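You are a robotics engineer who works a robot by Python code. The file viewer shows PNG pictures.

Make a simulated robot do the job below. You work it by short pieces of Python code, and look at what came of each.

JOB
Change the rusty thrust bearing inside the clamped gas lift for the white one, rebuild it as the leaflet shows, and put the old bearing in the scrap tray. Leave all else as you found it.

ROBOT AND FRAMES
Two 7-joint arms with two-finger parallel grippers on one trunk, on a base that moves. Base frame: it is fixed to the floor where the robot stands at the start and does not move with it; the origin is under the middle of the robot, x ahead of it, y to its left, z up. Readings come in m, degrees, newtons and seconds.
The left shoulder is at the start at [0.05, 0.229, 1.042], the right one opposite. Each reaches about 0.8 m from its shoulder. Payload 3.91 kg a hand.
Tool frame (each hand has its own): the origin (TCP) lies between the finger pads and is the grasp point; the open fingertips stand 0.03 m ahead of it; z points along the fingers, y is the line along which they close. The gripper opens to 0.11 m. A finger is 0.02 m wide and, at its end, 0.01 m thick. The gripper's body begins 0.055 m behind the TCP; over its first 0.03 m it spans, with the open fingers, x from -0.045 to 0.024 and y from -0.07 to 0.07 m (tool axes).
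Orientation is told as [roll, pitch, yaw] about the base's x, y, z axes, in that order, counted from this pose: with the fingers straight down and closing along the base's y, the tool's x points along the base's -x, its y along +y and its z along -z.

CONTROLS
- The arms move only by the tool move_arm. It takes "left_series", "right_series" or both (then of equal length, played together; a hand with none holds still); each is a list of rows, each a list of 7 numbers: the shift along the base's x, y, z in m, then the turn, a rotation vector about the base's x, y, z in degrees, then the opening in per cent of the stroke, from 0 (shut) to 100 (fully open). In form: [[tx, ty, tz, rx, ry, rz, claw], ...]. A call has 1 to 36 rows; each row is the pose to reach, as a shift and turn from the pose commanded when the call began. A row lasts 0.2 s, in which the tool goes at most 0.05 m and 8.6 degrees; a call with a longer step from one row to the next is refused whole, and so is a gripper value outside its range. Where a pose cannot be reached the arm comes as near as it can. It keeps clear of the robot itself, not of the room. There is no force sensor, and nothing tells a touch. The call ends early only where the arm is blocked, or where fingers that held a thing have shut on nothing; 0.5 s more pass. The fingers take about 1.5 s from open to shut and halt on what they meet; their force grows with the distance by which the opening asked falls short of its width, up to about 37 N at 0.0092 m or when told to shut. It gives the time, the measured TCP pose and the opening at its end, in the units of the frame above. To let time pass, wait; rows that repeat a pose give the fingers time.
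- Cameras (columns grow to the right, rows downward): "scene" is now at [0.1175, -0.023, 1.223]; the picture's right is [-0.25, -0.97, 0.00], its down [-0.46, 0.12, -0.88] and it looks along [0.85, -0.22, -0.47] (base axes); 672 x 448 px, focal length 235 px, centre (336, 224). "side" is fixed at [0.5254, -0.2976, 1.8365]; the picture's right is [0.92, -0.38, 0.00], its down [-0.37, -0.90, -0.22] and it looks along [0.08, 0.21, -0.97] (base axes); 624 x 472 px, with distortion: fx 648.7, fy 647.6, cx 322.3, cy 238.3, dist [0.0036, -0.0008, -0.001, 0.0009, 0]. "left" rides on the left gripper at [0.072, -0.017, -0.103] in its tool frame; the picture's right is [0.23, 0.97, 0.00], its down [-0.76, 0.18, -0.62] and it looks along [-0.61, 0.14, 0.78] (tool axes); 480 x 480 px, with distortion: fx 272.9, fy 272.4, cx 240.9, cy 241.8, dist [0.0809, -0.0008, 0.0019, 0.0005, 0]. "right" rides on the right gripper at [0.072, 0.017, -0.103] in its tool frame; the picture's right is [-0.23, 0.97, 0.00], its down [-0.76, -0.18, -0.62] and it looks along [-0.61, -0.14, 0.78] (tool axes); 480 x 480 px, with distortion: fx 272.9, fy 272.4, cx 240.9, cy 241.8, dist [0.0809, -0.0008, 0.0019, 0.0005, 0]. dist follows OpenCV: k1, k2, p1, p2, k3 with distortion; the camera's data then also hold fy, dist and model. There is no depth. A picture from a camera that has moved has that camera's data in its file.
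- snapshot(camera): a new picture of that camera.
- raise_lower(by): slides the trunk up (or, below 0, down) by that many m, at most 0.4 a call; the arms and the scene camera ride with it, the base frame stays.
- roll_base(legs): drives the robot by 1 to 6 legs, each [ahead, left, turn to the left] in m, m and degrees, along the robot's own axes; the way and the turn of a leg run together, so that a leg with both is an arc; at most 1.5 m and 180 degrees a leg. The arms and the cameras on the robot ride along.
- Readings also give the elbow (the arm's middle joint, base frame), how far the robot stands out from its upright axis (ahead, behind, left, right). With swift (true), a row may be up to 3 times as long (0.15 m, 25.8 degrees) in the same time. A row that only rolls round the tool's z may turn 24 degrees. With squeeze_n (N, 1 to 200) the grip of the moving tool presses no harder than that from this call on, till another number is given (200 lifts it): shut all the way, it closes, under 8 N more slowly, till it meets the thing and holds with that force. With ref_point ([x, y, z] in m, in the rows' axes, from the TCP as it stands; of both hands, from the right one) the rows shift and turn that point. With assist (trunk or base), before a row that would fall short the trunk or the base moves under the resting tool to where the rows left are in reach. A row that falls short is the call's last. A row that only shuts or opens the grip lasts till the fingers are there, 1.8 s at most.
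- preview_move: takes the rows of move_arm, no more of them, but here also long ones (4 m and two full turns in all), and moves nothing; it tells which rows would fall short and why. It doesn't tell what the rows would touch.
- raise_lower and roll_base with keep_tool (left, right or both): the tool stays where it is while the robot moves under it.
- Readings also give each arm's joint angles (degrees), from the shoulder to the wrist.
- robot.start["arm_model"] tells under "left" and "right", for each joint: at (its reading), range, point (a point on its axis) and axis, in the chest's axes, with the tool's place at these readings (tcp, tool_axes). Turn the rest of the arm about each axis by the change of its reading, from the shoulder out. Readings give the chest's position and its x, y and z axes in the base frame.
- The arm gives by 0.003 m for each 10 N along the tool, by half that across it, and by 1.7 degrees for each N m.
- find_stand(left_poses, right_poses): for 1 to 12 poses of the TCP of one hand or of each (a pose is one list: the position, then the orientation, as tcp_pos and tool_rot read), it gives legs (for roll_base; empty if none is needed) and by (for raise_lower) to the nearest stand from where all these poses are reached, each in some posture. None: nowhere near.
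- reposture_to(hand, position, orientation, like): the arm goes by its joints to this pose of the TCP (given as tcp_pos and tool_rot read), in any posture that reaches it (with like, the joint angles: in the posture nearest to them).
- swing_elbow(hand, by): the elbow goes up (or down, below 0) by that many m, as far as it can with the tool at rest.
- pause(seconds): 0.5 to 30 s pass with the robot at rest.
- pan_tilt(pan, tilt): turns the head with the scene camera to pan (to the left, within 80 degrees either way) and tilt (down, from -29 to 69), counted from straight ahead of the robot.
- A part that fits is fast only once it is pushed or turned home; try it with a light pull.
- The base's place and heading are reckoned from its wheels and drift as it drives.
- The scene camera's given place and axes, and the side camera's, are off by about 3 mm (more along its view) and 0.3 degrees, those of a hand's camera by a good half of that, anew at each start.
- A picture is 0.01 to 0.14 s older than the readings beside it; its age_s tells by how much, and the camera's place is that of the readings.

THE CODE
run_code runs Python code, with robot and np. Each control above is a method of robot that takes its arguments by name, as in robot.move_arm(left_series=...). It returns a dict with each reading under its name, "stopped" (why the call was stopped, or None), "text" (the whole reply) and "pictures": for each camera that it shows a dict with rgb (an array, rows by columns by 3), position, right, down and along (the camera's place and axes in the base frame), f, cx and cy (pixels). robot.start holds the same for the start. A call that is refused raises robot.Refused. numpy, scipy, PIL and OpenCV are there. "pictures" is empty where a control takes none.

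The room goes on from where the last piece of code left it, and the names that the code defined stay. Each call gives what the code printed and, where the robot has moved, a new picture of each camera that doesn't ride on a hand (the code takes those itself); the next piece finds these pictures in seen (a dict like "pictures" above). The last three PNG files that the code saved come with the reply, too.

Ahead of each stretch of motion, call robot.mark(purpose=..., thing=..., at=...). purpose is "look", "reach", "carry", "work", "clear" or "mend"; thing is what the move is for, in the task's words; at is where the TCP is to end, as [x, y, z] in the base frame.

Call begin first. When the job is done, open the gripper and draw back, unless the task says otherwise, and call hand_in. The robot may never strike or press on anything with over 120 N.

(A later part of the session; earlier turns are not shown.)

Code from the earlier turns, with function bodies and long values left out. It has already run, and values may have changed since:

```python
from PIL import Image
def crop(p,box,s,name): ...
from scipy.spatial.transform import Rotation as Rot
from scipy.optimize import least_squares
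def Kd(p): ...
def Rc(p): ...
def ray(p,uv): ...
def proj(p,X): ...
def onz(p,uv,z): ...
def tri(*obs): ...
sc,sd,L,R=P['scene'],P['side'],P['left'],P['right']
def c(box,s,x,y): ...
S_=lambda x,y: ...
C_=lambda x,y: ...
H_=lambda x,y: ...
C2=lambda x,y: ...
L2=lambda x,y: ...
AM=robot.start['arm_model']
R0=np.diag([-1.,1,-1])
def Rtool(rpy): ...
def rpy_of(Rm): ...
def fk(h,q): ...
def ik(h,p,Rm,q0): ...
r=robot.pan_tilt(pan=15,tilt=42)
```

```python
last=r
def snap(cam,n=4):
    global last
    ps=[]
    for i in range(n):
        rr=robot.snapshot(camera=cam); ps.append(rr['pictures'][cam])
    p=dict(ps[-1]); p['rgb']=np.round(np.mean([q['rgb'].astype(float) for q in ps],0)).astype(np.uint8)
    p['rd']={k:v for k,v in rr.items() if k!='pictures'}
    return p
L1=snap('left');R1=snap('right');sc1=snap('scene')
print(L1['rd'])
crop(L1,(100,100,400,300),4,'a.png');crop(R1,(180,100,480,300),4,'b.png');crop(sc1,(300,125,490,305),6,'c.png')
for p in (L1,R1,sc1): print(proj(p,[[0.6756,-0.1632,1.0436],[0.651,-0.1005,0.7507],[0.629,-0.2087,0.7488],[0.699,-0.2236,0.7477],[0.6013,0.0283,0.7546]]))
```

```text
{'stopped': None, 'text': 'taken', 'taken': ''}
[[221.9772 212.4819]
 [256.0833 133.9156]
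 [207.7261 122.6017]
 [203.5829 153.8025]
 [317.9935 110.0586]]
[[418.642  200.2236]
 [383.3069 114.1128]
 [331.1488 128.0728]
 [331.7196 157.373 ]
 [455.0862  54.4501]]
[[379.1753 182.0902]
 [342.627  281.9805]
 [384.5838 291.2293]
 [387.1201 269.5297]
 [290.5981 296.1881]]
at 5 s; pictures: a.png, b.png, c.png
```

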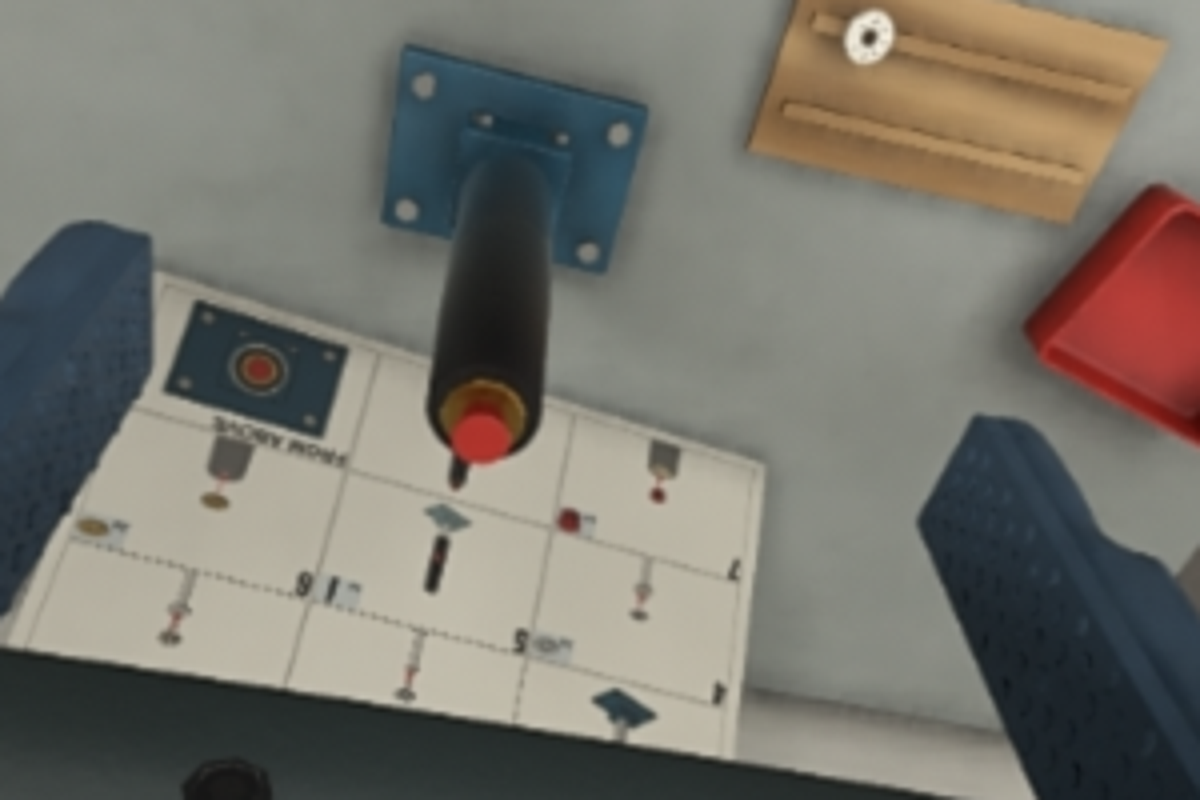

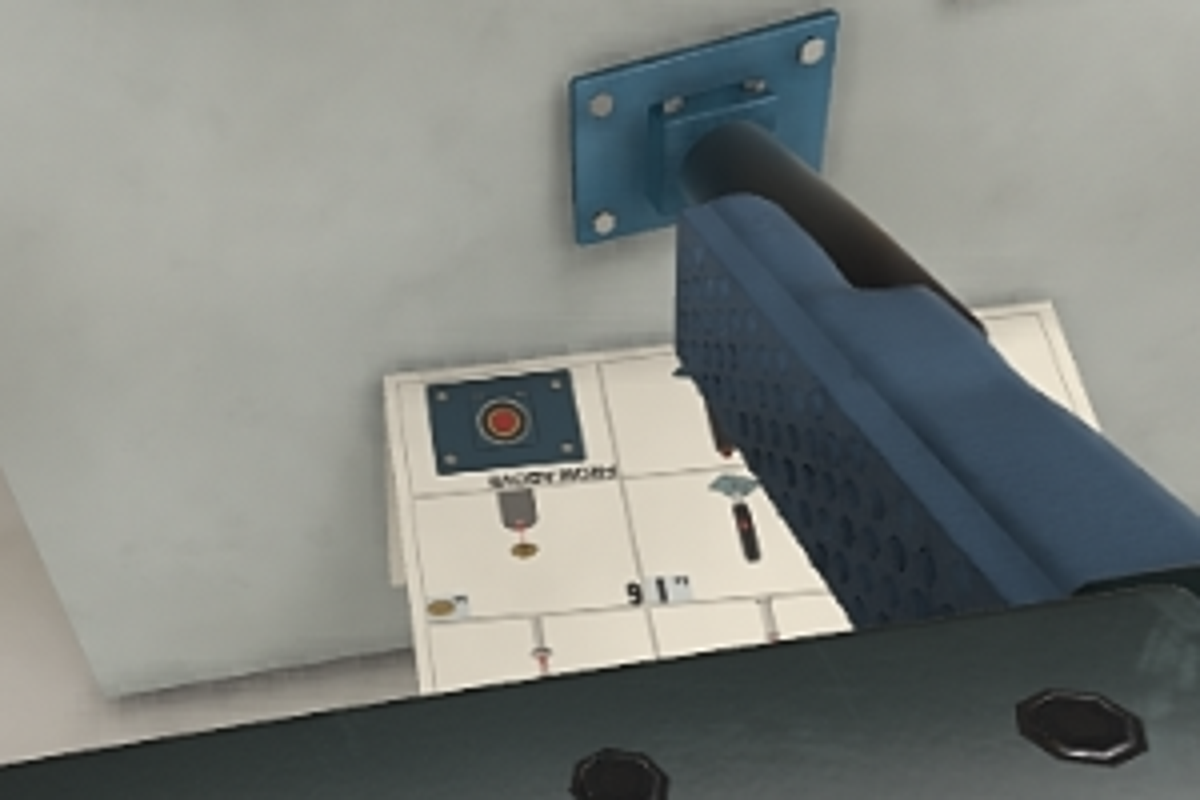

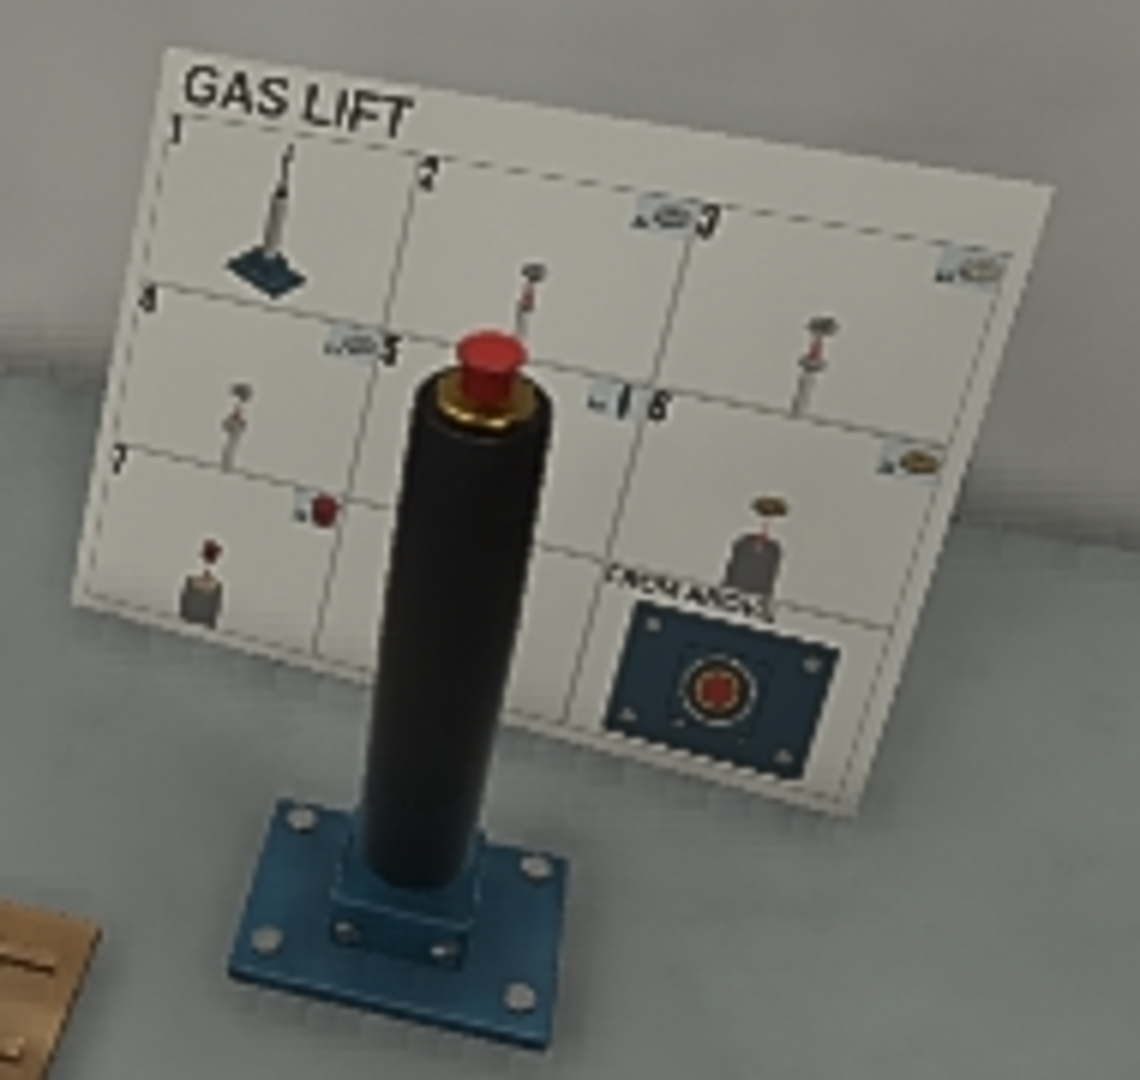

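```python
A=lambda x,y:c((100,100),4,x,y);B=lambda x,y:c((180,100),4,x,y);C=lambda x,y:c((300,125),6,x,y)
print('cap',tri((L1,A(481,437)),(sc1,C(491,351))))
bl=[tri((L1,A(619,133)),(R1,B(812,51)),(sc1,C(266,938))),tri((L1,A(423,86)),(R1,B(601,104)),(sc1,C(520,996))),tri((L1,A(405,210)),(R1,B(604,222)),(sc1,C(535,866))),tri((L1,A(587,252)),(sc1,C(301,818)))]
for b in bl: print(b)
print(np.mean([b[0] for b in bl],0))
print('bearing',tri((L1,A(869,37)),(sc1,(291.7,295.7))))
nv=np.array([np.cos(np.radians(-12.5)),np.sin(np.radians(-12.5)),0]);tv=np.array([-nv[1],nv[0],0]);zv=np.array([0,0,1.])
cmd={h:dict(p=np.array(last[h+'_tcp_pos']),R=Rtool(last[h+'_tool_rot']),g=100.) for h in('left','right')}
RL=Rtool([0,0,77.7])
def Rside(hd):
    z=np.array([np.cos(np.radians(hd)),np.sin(np.radians(hd)),0]);return np.c_[zv,np.cross(z,zv),z]
RR=Rside(55)
pc=lambda w:w/0.11*100
def ease(s): return s*s*(3-2*s)
def path(h,pts,Rm=None,g=None,n=None,vmax=0.04,wmax=7.5,rad=0.03,gs=(0,1),rs=(0,1)):
    """smooth path through waypoints with rounded corners -> list of (p,R,g)"""
    c0=cmd[h];Pn=[c0['p']]+[np.array(p,float) for p in pts]
    D=[Pn[0]]
    for i in range(1,len(Pn)-1):
        a,b,d=Pn[i-1],Pn[i],Pn[i+1]
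        la,ld=np.linalg.norm(a-b),np.linalg.norm(d-b)
        s=b+(a-b)/la*min(rad,la*.5);e=b+(d-b)/ld*min(rad,ld*.5)
        for u in np.linspace(0,1,15): D.append((1-u)**2*s+2*u*(1-u)*b+u*u*e)
    D.append(Pn[-1]);D=np.array(D)
    sl=np.r_[0,np.cumsum(np.linalg.norm(np.diff(D,axis=0),axis=1))]
    Rm=c0['R'] if Rm is None else Rm; g=c0['g'] if g is None else g
    rv=Rot.from_matrix(Rm@c0['R'].T).as_rotvec()
    if n is None: n=int(max(2,np.ceil(max(sl[-1]/vmax,np.degrees(np.linalg.norm(rv))/wmax)*1.34)))
    out=[]
    for k in range(1,n+1):
        u=k/n;a=.25
        s=(u*u/(2*a) if u<a else (u-a/2 if u<1-a else 1-a-(1-u)**2/(2*a)))/(1-a)
        p=np.array([np.interp(s*sl[-1],sl,D[:,j]) for j in range(3)])
        sg=np.clip((u-gs[0])/(gs[1]-gs[0]),0,1);sr=np.clip((s-rs[0])/(rs[1]-rs[0]),0,1)
        out.append((p,Rot.from_rotvec(rv*sr).as_matrix()@c0['R'],c0['g']+(g-c0['g'])*sg))
    return out
def rows(h,seq):
    c0=cmd[h]
    return [[*map(float,p-c0['p']),*map(float,Rot.from_matrix(Rm@c0['R'].T).as_rotvec(degrees=True)),float(np.clip(g,0,100))] for p,Rm,g in seq]
def prev(left=None,right=None):
    kw={h+'_series':rows(h,s) for h,s in(('left',left),('right',right)) if s}
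    print(robot.preview_move(**kw)['text'])
def go(left=None,right=None,**k):
    global last
    kw={h+'_series':rows(h,s) for h,s in(('left',left),('right',right)) if s}
    r=robot.move_arm(**kw,**k);last=r
    for h,s in(('left',left),('right',right)):
        if s:
            cmd[h]=dict(p=s[-1][0].copy(),R=s[-1][1].copy(),g=s[-1][2])
            print(h,'t',r['time_s'],'cmd',cmd[h]['p'],'meas',r[h+'_tcp_pos'],r[h+'_tool_rot'],'open',r[h+'_opening'],'q',r[h+'_joint angles'],'chest',r['chest position'])
    if r['stopped']: print('STOPPED',r['stopped'],r['text'])
    return r
AX=np.array([0.6735,-0.1655,0])
sl=path('left',[AX+[0,0,1.19],AX+[0,0,1.125]],RL,pc(0.05),n=24,rad=0.06)
sr=path('right',[AX-RR[:,2]*0.15+[0,0,0.99]],RR,pc(0.085),n=24)
prev(sl,sr)
print(sr[-1][0])
```

```text
cap (array([ 0.6673, -0.166 ,  1.0467]), [array([-0.1, -0. ]), array([-0.1, -0. ])])
(array([ 0.6437, -0.1047,  0.7638]), [array([ 0.2, -0.5]), array([0.6, 1. ]), array([0.4, 0.6])])
(array([ 0.6211, -0.2114,  0.7613]), [array([ 0.3, -0.8]), array([0.6, 1.4]), array([0.5, 0.7])])
(array([ 0.6881, -0.2262,  0.7625]), [array([ 0.6, -0.6]), array([0.5, 1.1]), array([0.6, 0.6])])
(array([ 0.7141, -0.1201,  0.7611]), [array([0.4, 0.1]), array([0.4, 0.1])])
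[ 0.6667 -0.1656  0.7622]
bearing (array([0.5968, 0.0232, 0.7647]), [array([0.1, 0. ]), array([0.1, 0. ])])
every row is in reach
[ 0.5875 -0.2884  0.99  ]
at 5 s; pictures: scene, side
```

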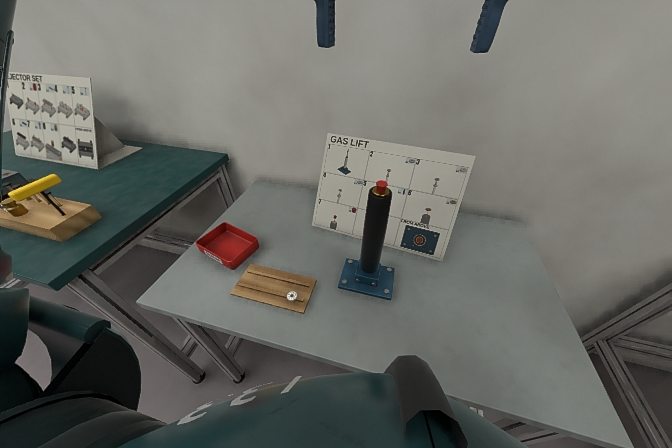

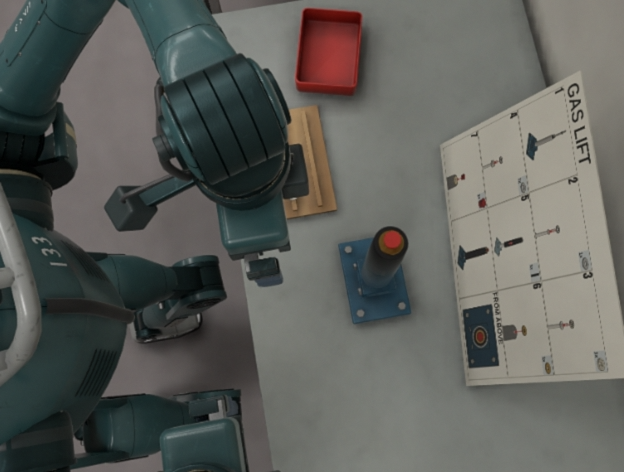

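```python
AX=np.array([0.668,-0.166,0])
sl=path('left',[AX+[0,0,1.19],AX+[0,0,1.125]],RL,pc(0.05),n=24,rad=0.06)
sr=path('right',[AX-RR[:,2]*0.22+[0,0,1.06],AX-RR[:,2]*0.10+[0,0,0.985]],RR,pc(0.085),n=24,rad=0.1)
prev(sl,sr)
robot.mark(purpose='reach',thing='red cap of the gas lift',at=list(sl[-1][0]))
r=go(sl,sr)
print(r['text'])
L2p=snap('left');R2p=snap('right');sc2=snap('scene')
crop(L2p,(0,0,480,480),2,'a.png');crop(R2p,(0,0,480,480),2,'b.png')
```

```text
every row is in reach
left t 10.0 cmd [ 0.668 -0.166  1.125] meas [0.669, -0.1674, 1.1255] [0.0, -0.1, 77.5] open 0.0497 q [129.9, 9.0, -117.3, 70.4, -46.8, 88.2, -39.1] chest [0.1784, -0.094, 1.1219]
right t 10.0 cmd [ 0.6106 -0.2479  0.985 ] meas [0.6127, -0.249, 0.9848] [12.6, 89.8, -112.2] open 0.0853 q [64.9, 56.7, -86.6, 115.1, 30.5, 12.5, -141.3] chest [0.1784, -0.094, 1.1219]
time_s: 10.0
left_tcp_pos: [0.669, -0.1674, 1.1255]
left_tool_rot: [0.0, -0.1, 77.5]
left_opening: 0.0497
left_joint angles: [129.9, 9.0, -117.3, 70.4, -46.8, 88.2, -39.1]
left_elbow: [0.5193, 0.0935, 1.3119]
right_tcp_pos: [0.6127, -0.249, 0.9848]
right_tool_rot: [12.6, 89.8, -112.2]
right_opening: 0.0853
right_joint angles: [64.9, 56.7, -86.6, 115.1, 30.5, 12.5, -141.3]
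right_elbow: [0.2908, -0.6111, 1.0402]
left joints allow a turn about the tool's z of: [140.0, -220.0]
right joints allow a turn about the tool's z of: [350.0, -120.0]
trunk travel left (down, up): [-0.342, 0.161]
robot x, y, heading: [0.1772, -0.0958, -12.5]
stands out: [0.55, 0.295, 0.332, 0.539]
chest position: [0.1784, -0.094, 1.1219]
chest axes: [[0.9762, -0.217, 0.0], [0.217, 0.9762, 0.0], [0.0, 0.0, 1.0]]
head pan, tilt: [15.0, 42.1]
at 10 s; pictures: scene, side, a.png, b.png
```

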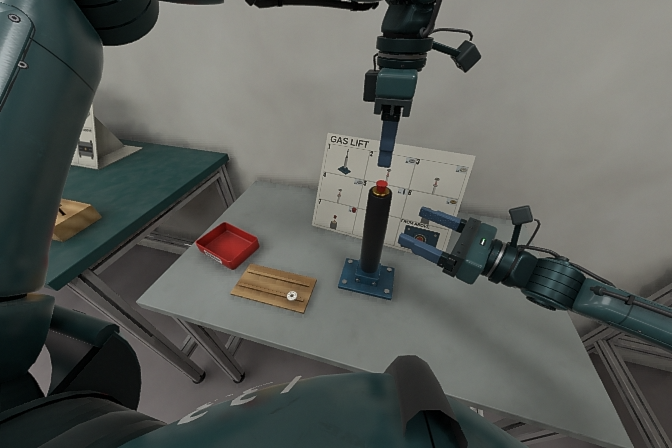

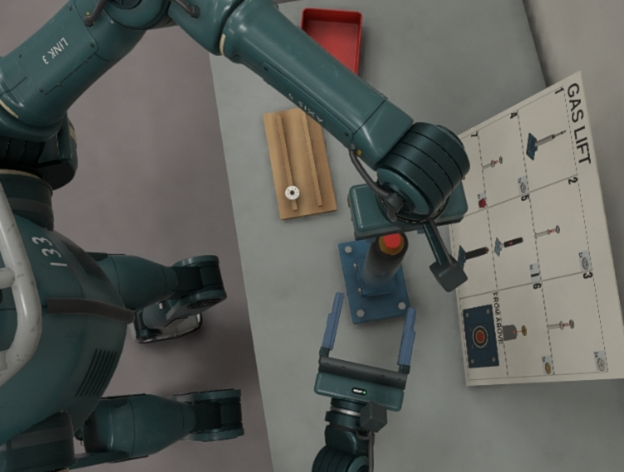

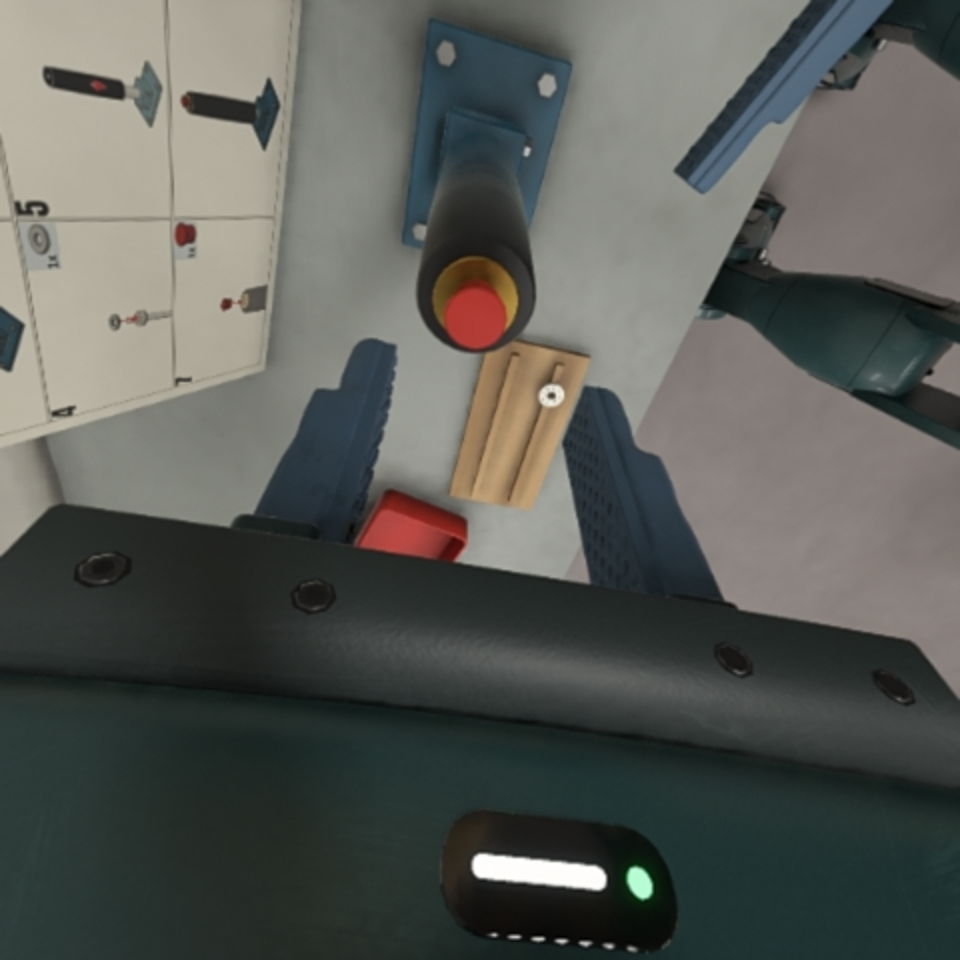

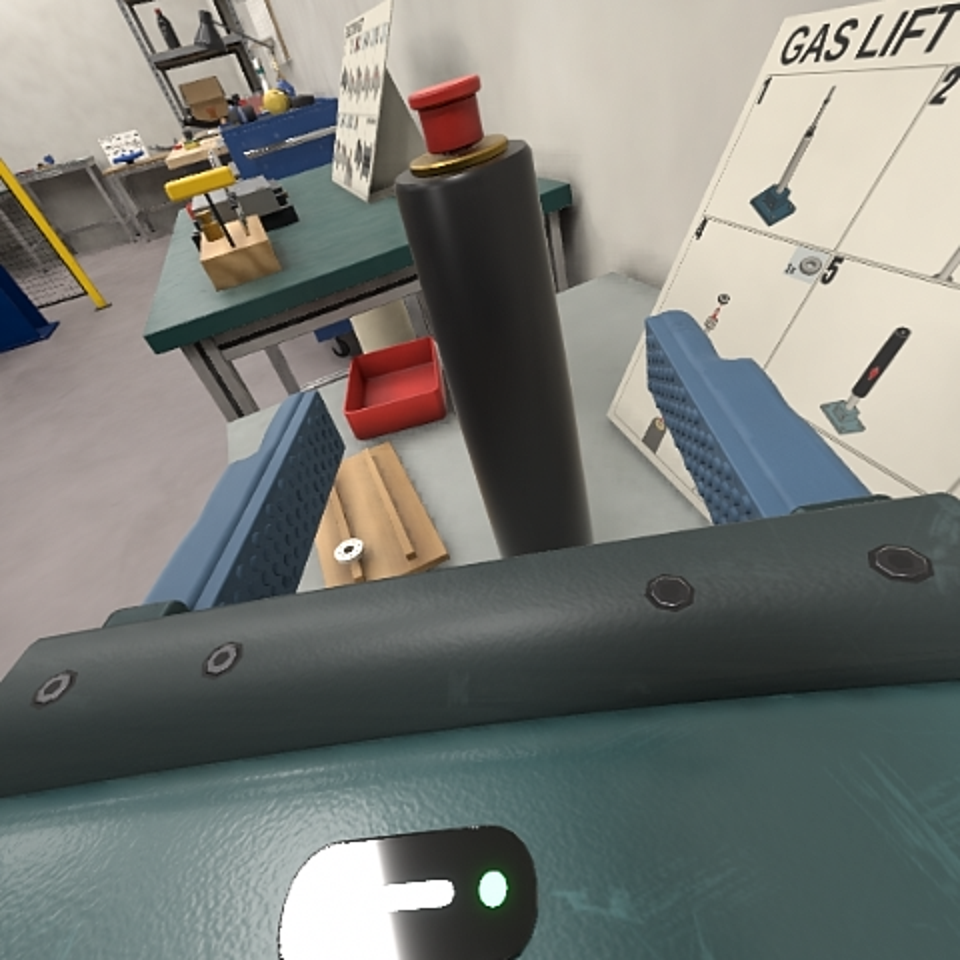

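```python
from PIL import ImageDraw
def circ(cen,r,n=90,Rm=np.eye(3)):
    a=np.linspace(0,2*np.pi,n,endpoint=False);return np.array(cen)+r*np.c_[np.cos(a),np.sin(a),0*a]@Rm.T
def show(p,cen,half,s,name,pts=(),gamma=1.0):
    if len(cen)==3: cen=proj(p,cen)
    hx,hy=(half,half) if np.isscalar(half) else half
    box=(int(cen[0]-hx),int(cen[1]-hy),int(cen[0]-hx)+2*hx,int(cen[1]-hy)+2*hy)
    rgb=(255*(p['rgb']/255.)**gamma).astype(np.uint8)
    im=Image.fromarray(rgb).crop(box);im=im.resize((im.width*s,im.height*s),Image.BICUBIC)
    d=ImageDraw.Draw(im)
    cols=['lime','cyan','yellow','magenta','orange','white']
    for i,X in enumerate(pts):
        for u in np.atleast_2d(proj(p,X)):
            x,y=(u+.5-box[:2])*s-.5;d.ellipse([x-1.2,y-1.2,x+1.2,y+1.2],fill=cols[i%6])
    im.save(name);print(name,'box',box,'s',s)
    return lambda x,y:c(box,s,x,y)
fa=show(L2p,(238,160),(80,55),8,'a.png',gamma=.7)
fb=show(R2p,(230,72),(50,40),12,'b.png',gamma=.8)
fc=show(R2p,(415,120),(65,110),6,'c.png')
```

```text
a.png box (158, 105, 318, 215) s 8
b.png box (180, 32, 280, 112) s 12
c.png box (350, 10, 480, 230) s 6
at 10 s; pictures: a.png, b.png, c.png
```

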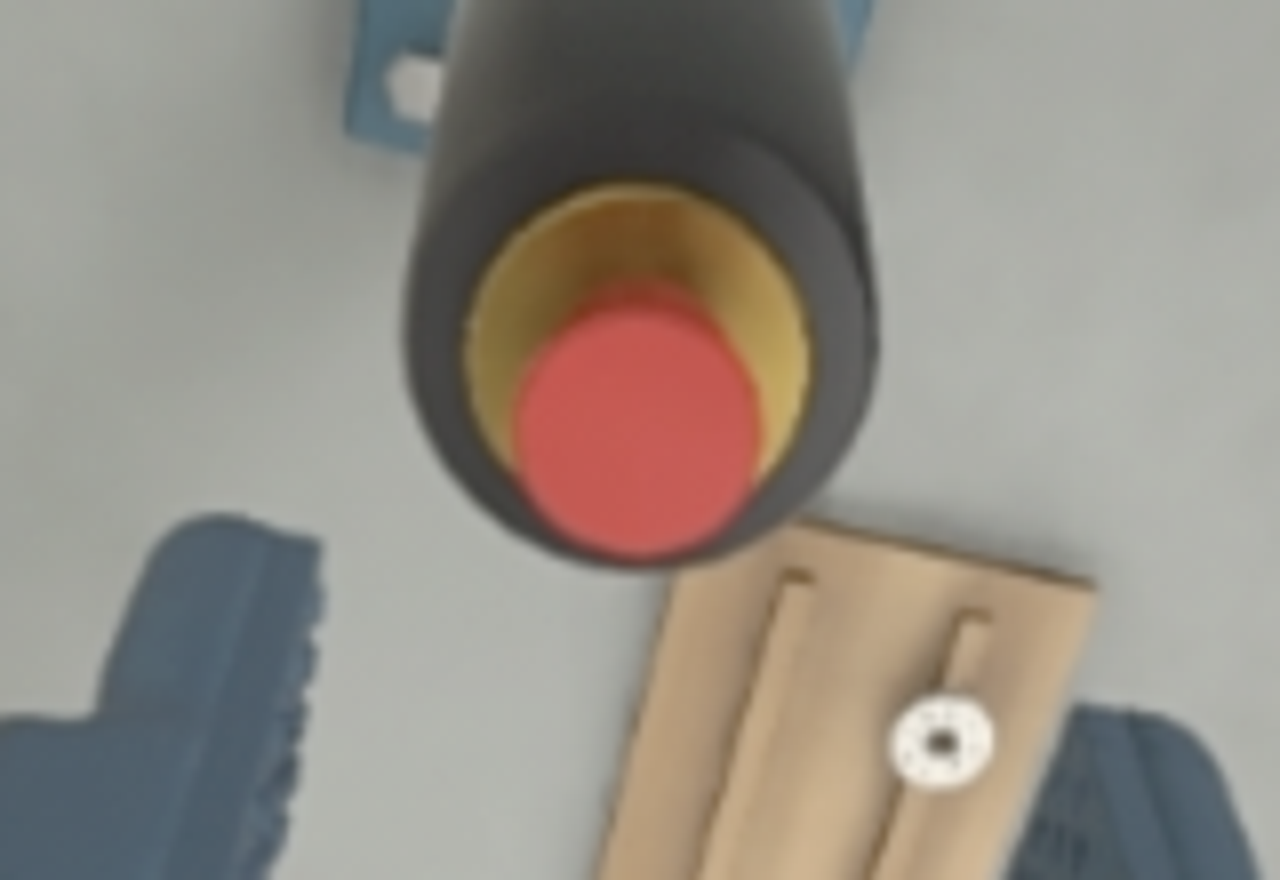

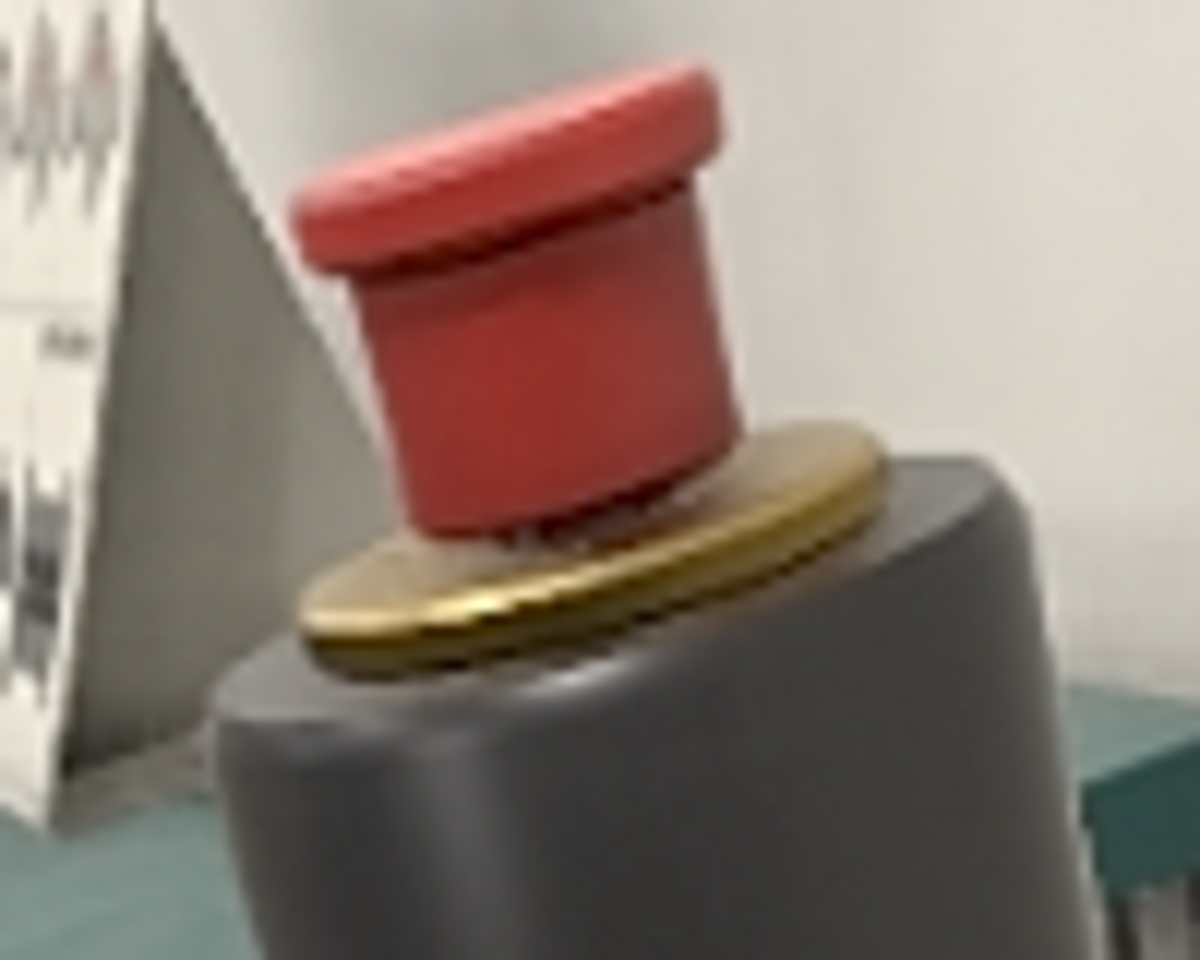

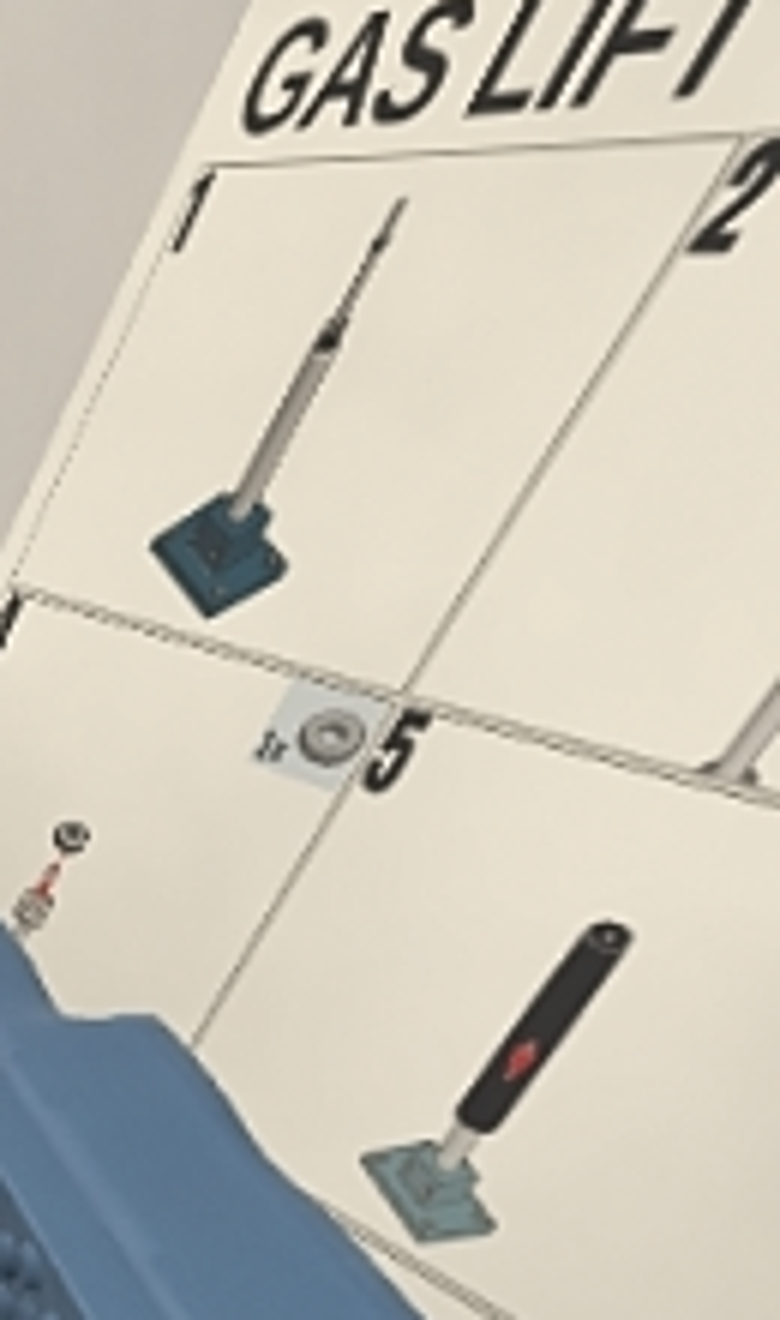

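```python
ct=tri((L2p,fa(638,434)),(R2p,fb(501,133)));print(ct)
wt=tri((L2p,fa(638,361)),(R2p,fb(592,528)));print(wt)
def onplane(p,uv,X0,n):
    o,v=ray(p,uv);return o+v*((X0-o)@n)/(v@n)
def sidept(p,uv,X0):
    n=np.array(X0)-p['position'];n[2]=0;n/=np.linalg.norm(n)
    X=onplane(p,uv,np.array(X0),n);return np.round([(X-X0)@np.cross(n,zv)*1000,X[2]*1000],1)
X0=ct[0]
for n,q in dict(flL=(291,208),flR=(712,62),flLb=(306,268),flRb=(726,135),bodyL=(348,280),bodyR=(696,185),botL=(409,525),botR=(745,430),wL=(299,612),wR=(884,440),wLb=(310,660),wRb=(893,485),tL=(208,695),tR=(1015,465)).items(): print(n,sidept(R2p,fb(*q),X0))
print('bearing',tri((L2p,fa(941,742)),(R2p,H_(349,550)),(L1,A(869,37)),(sc1,(291.7,295.7))))
print('bearing',tri((L2p,fa(941,742)),(L1,A(869,37))))
print('r1R',tri((L2p,fa(977,620)),(L1,A(814,22))),'r2R',tri((L2p,fa(797,584)),(L1,A(785,109))))
print('bFR',tri((L2p,fa(1098,590)),(L1,A(803,-20))))
def toolpose(h,r=None):
    r=r or last;return np.array(r[h+'_tcp_pos']),Rtool(r[h+'_tool_rot']),r[h+'_opening']
def fingers(h,r=None):
    p,Rm,w=toolpose(h,r);o=[]
    for s in(-1,1):
        o+=[[x,s*w/2,0.03] for x in np.linspace(-.01,.01,11)]+[[x,s*w/2,z] for x in(-.01,.01) for z in np.linspace(0,.03,16)]
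    return p+np.array(o)@Rm.T
show(L2p,(238,180),(90,70),7,'a.png',[circ(ct[0],.011),circ(wt[0],.016),fingers('left')],gamma=.7)
show(R2p,(240,100),(160,130),4,'b.png',[circ(ct[0],.011),circ(wt[0],.016),fingers('right'),fingers('left')],gamma=.7)
p,Rm,w=toolpose('left');print(Rm.T@(L2p['position']-p),Rc(L2p)@Rm)
```

```text
(array([ 0.6707, -0.1681,  1.0469]), [array([-1. , -0.7]), array([-1.4,  0. ])])
(array([ 0.6709, -0.1684,  1.0305]), [array([-0.9, -0.7]), array([-1.3,  0.1])])
flL [ -10.1 1046.3]
flR [  11.5 1046.9]
flLb [ -10.1 1043.9]
flRb [  11.5 1044.1]
bodyL [  -8.2 1043. ]
bodyR [   9.6 1042.6]
botL [  -8.2 1032.6]
botR [   9.8 1032.5]
wL [ -14.9 1030.3]
wR [  16.8 1030.4]
wLb [ -15.  1028.1]
wRb [  16.8 1028.4]
tL [ -20.8 1027.8]
tR [  23.2 1027.8]
bearing (array([0.599 , 0.0237, 0.7611]), [array([-0.7,  0.5]), array([-1.3,  1.2]), array([-0.2,  0.8]), array([ 0.2, -0. ])])
bearing (array([0.5977, 0.024 , 0.7591]), [array([-0.1,  0.2]), array([-0.1, -0.1])])
r1R (array([ 0.5916, -0.005 ,  0.7532]), [array([-0.3,  0.4]), array([-0.3, -0.3])]) r2R (array([ 0.6346, -0.0137,  0.7528]), [array([-0.2,  0.3]), array([-0.2, -0.2])])
bFR (array([ 0.5684, -0.0185,  0.7687]), [array([-0.9,  1.2]), array([-1. , -0.9])])
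a.png box (148, 110, 328, 250) s 7
b.png box (80, -30, 400, 230) s 4
[ 0.0714 -0.016  -0.1042] [[ 0.2285  0.9735 -0.0037]
 [-0.7619  0.1764 -0.6232]
 [-0.6061  0.1452  0.782 ]]
at 10 s; pictures: a.png, b.png
```

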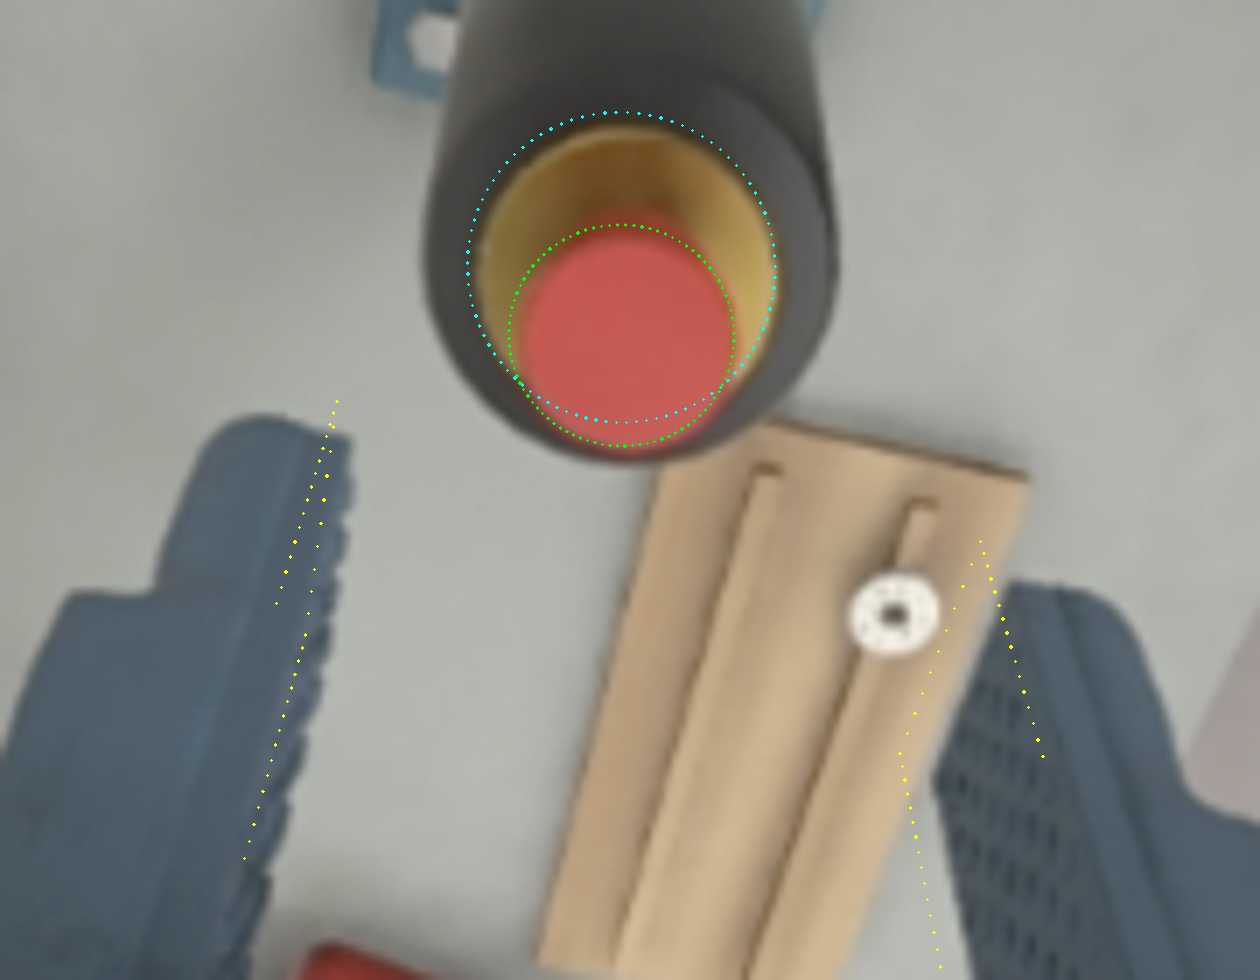

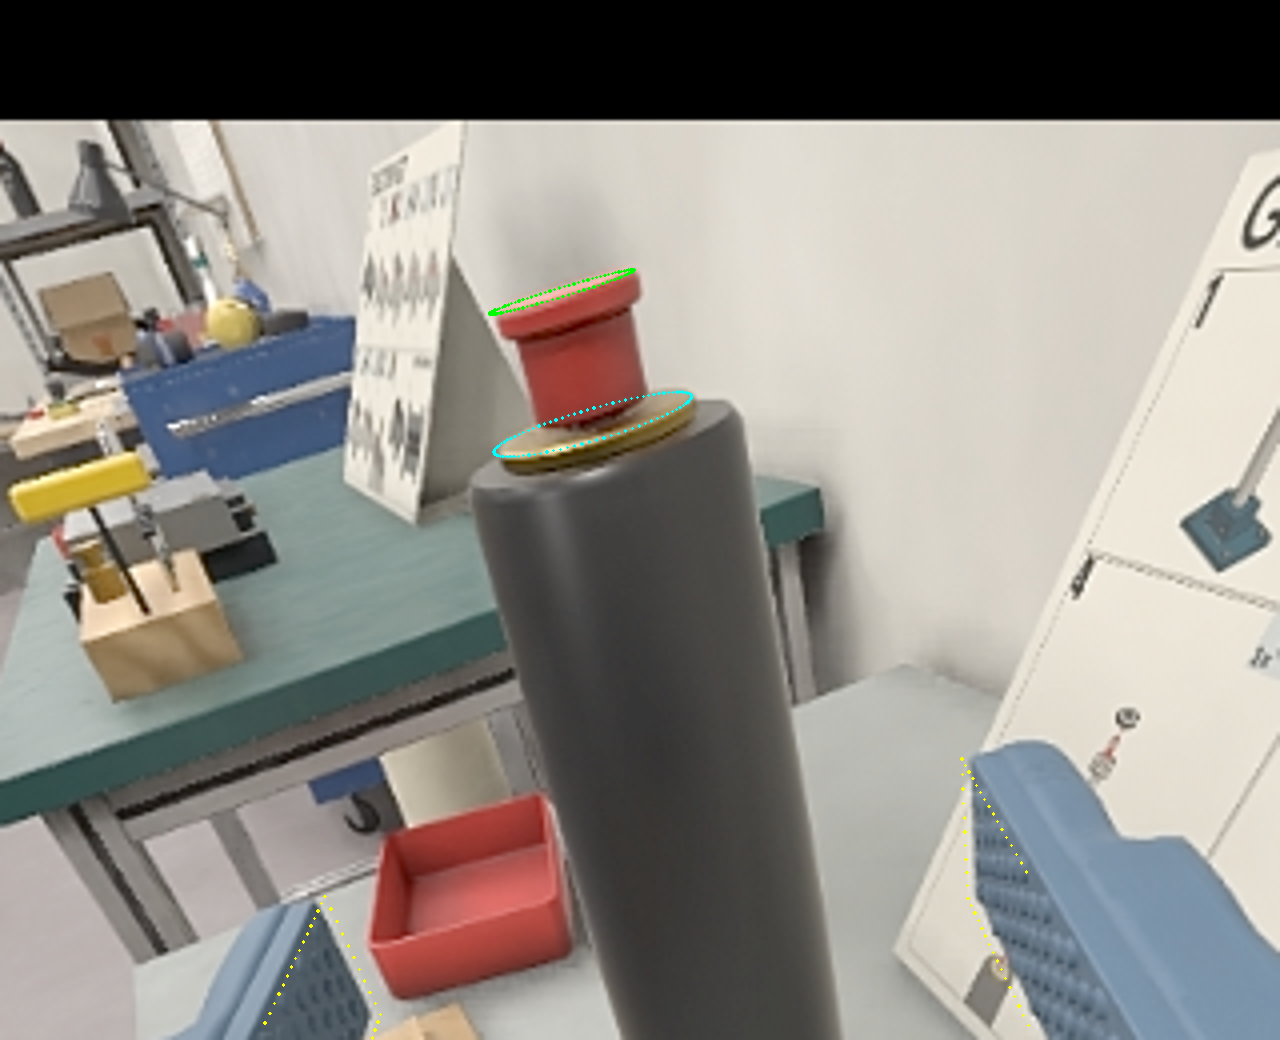

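```python
for h,ps in (('left',[(L,[0.3508, 0.0355, 1.2109],Rtool([0,0,0])),(L1,[0.5293, -0.1358, 1.2883],Rtool([-.1,0,-12.6])),(L2p,*toolpose('left')[:2]),(L2p,cmd['left']['p'],RL)]),
             ('right',[(R,[0.2971, -0.1884, 1.2349],Rtool([.1,0,.1])),(R1,[0.4277, -0.3447, 1.3155],Rtool([0,0,-12.6])),(R2p,*toolpose('right')[:2]),(R2p,cmd['right']['p'],RR)])):
    for p_,t_,R_ in ps: print(h,R_.T@(p_['position']-t_),(Rc(p_)@R_).ravel())
Rch=np.array(last['chest axes'])
for h in('left','right'):
    a,b,_=fk(h,last[h+'_joint angles']);print(Rch.T@a+last['chest position'],rpy_of(Rch.T@b))
for i in range(3):
    q=robot.snapshot(camera='left')['pictures']['left'];print(q['position'],q['right'])
f1=show(L,(130,180),(40,40),12,'a.png',gamma=.7)
f2=show(L,(345,220),(40,40),12,'b.png',gamma=.7)
f3=show(L2p,(243,200),(70,45),10,'c.png',gamma=.7)
```

```text
left [ 0.0736 -0.0162 -0.103 ] [ 0.226   0.9741  0.0003 -0.7623  0.177  -0.6226 -0.6065  0.1405  0.7826]
left [ 0.0738 -0.018  -0.1052] [ 0.2288  0.9735 -0.0018 -0.7616  0.1779 -0.6231 -0.6063  0.1439  0.7821]
left [ 0.0714 -0.016  -0.1042] [ 0.2285  0.9735 -0.0037 -0.7619  0.1764 -0.6232 -0.6061  0.1452  0.782 ]
left [ 0.0728 -0.017  -0.1046] [ 0.2251  0.9743 -0.0033 -0.7614  0.1738 -0.6246 -0.608   0.1431  0.781 ]
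right [ 0.0713  0.0162 -0.103 ] [-0.2288  0.9735  0.0025 -0.7616 -0.1774 -0.6233 -0.6063 -0.1445  0.782 ]
right [ 0.0715  0.0166 -0.1041] [-0.2269  0.9739 -0.0007 -0.7617 -0.1779 -0.623  -0.6069 -0.1408  0.7822]
right [ 0.0712  0.0162 -0.1036] [-0.2246  0.9745  0.0001 -0.762  -0.1755 -0.6233 -0.6074 -0.14    0.782 ]
right [ 0.0714  0.0188 -0.103 ] [-0.2238  0.9746  0.0027 -0.76   -0.1728 -0.6265 -0.6101 -0.1423  0.7794]
[ 0.6685 -0.1649  1.1262] [ 0.0868 -0.1956 77.5722]
[ 0.6116 -0.2483  0.9841] [  -0.7632   89.7478 -125.6404]
[ 0.6691 -0.2407  1.2296] [-0.9999 -0.0123  0.0033]
[ 0.6691 -0.2407  1.2296] [-0.9999 -0.0123  0.0033]
[ 0.6691 -0.2407  1.2296] [-0.9999 -0.0123  0.0033]
a.png box (90, 140, 170, 220) s 12
b.png box (305, 180, 385, 260) s 12
c.png box (173, 155, 313, 245) s 10
at 10 s; pictures: a.png, b.png, c.png
```

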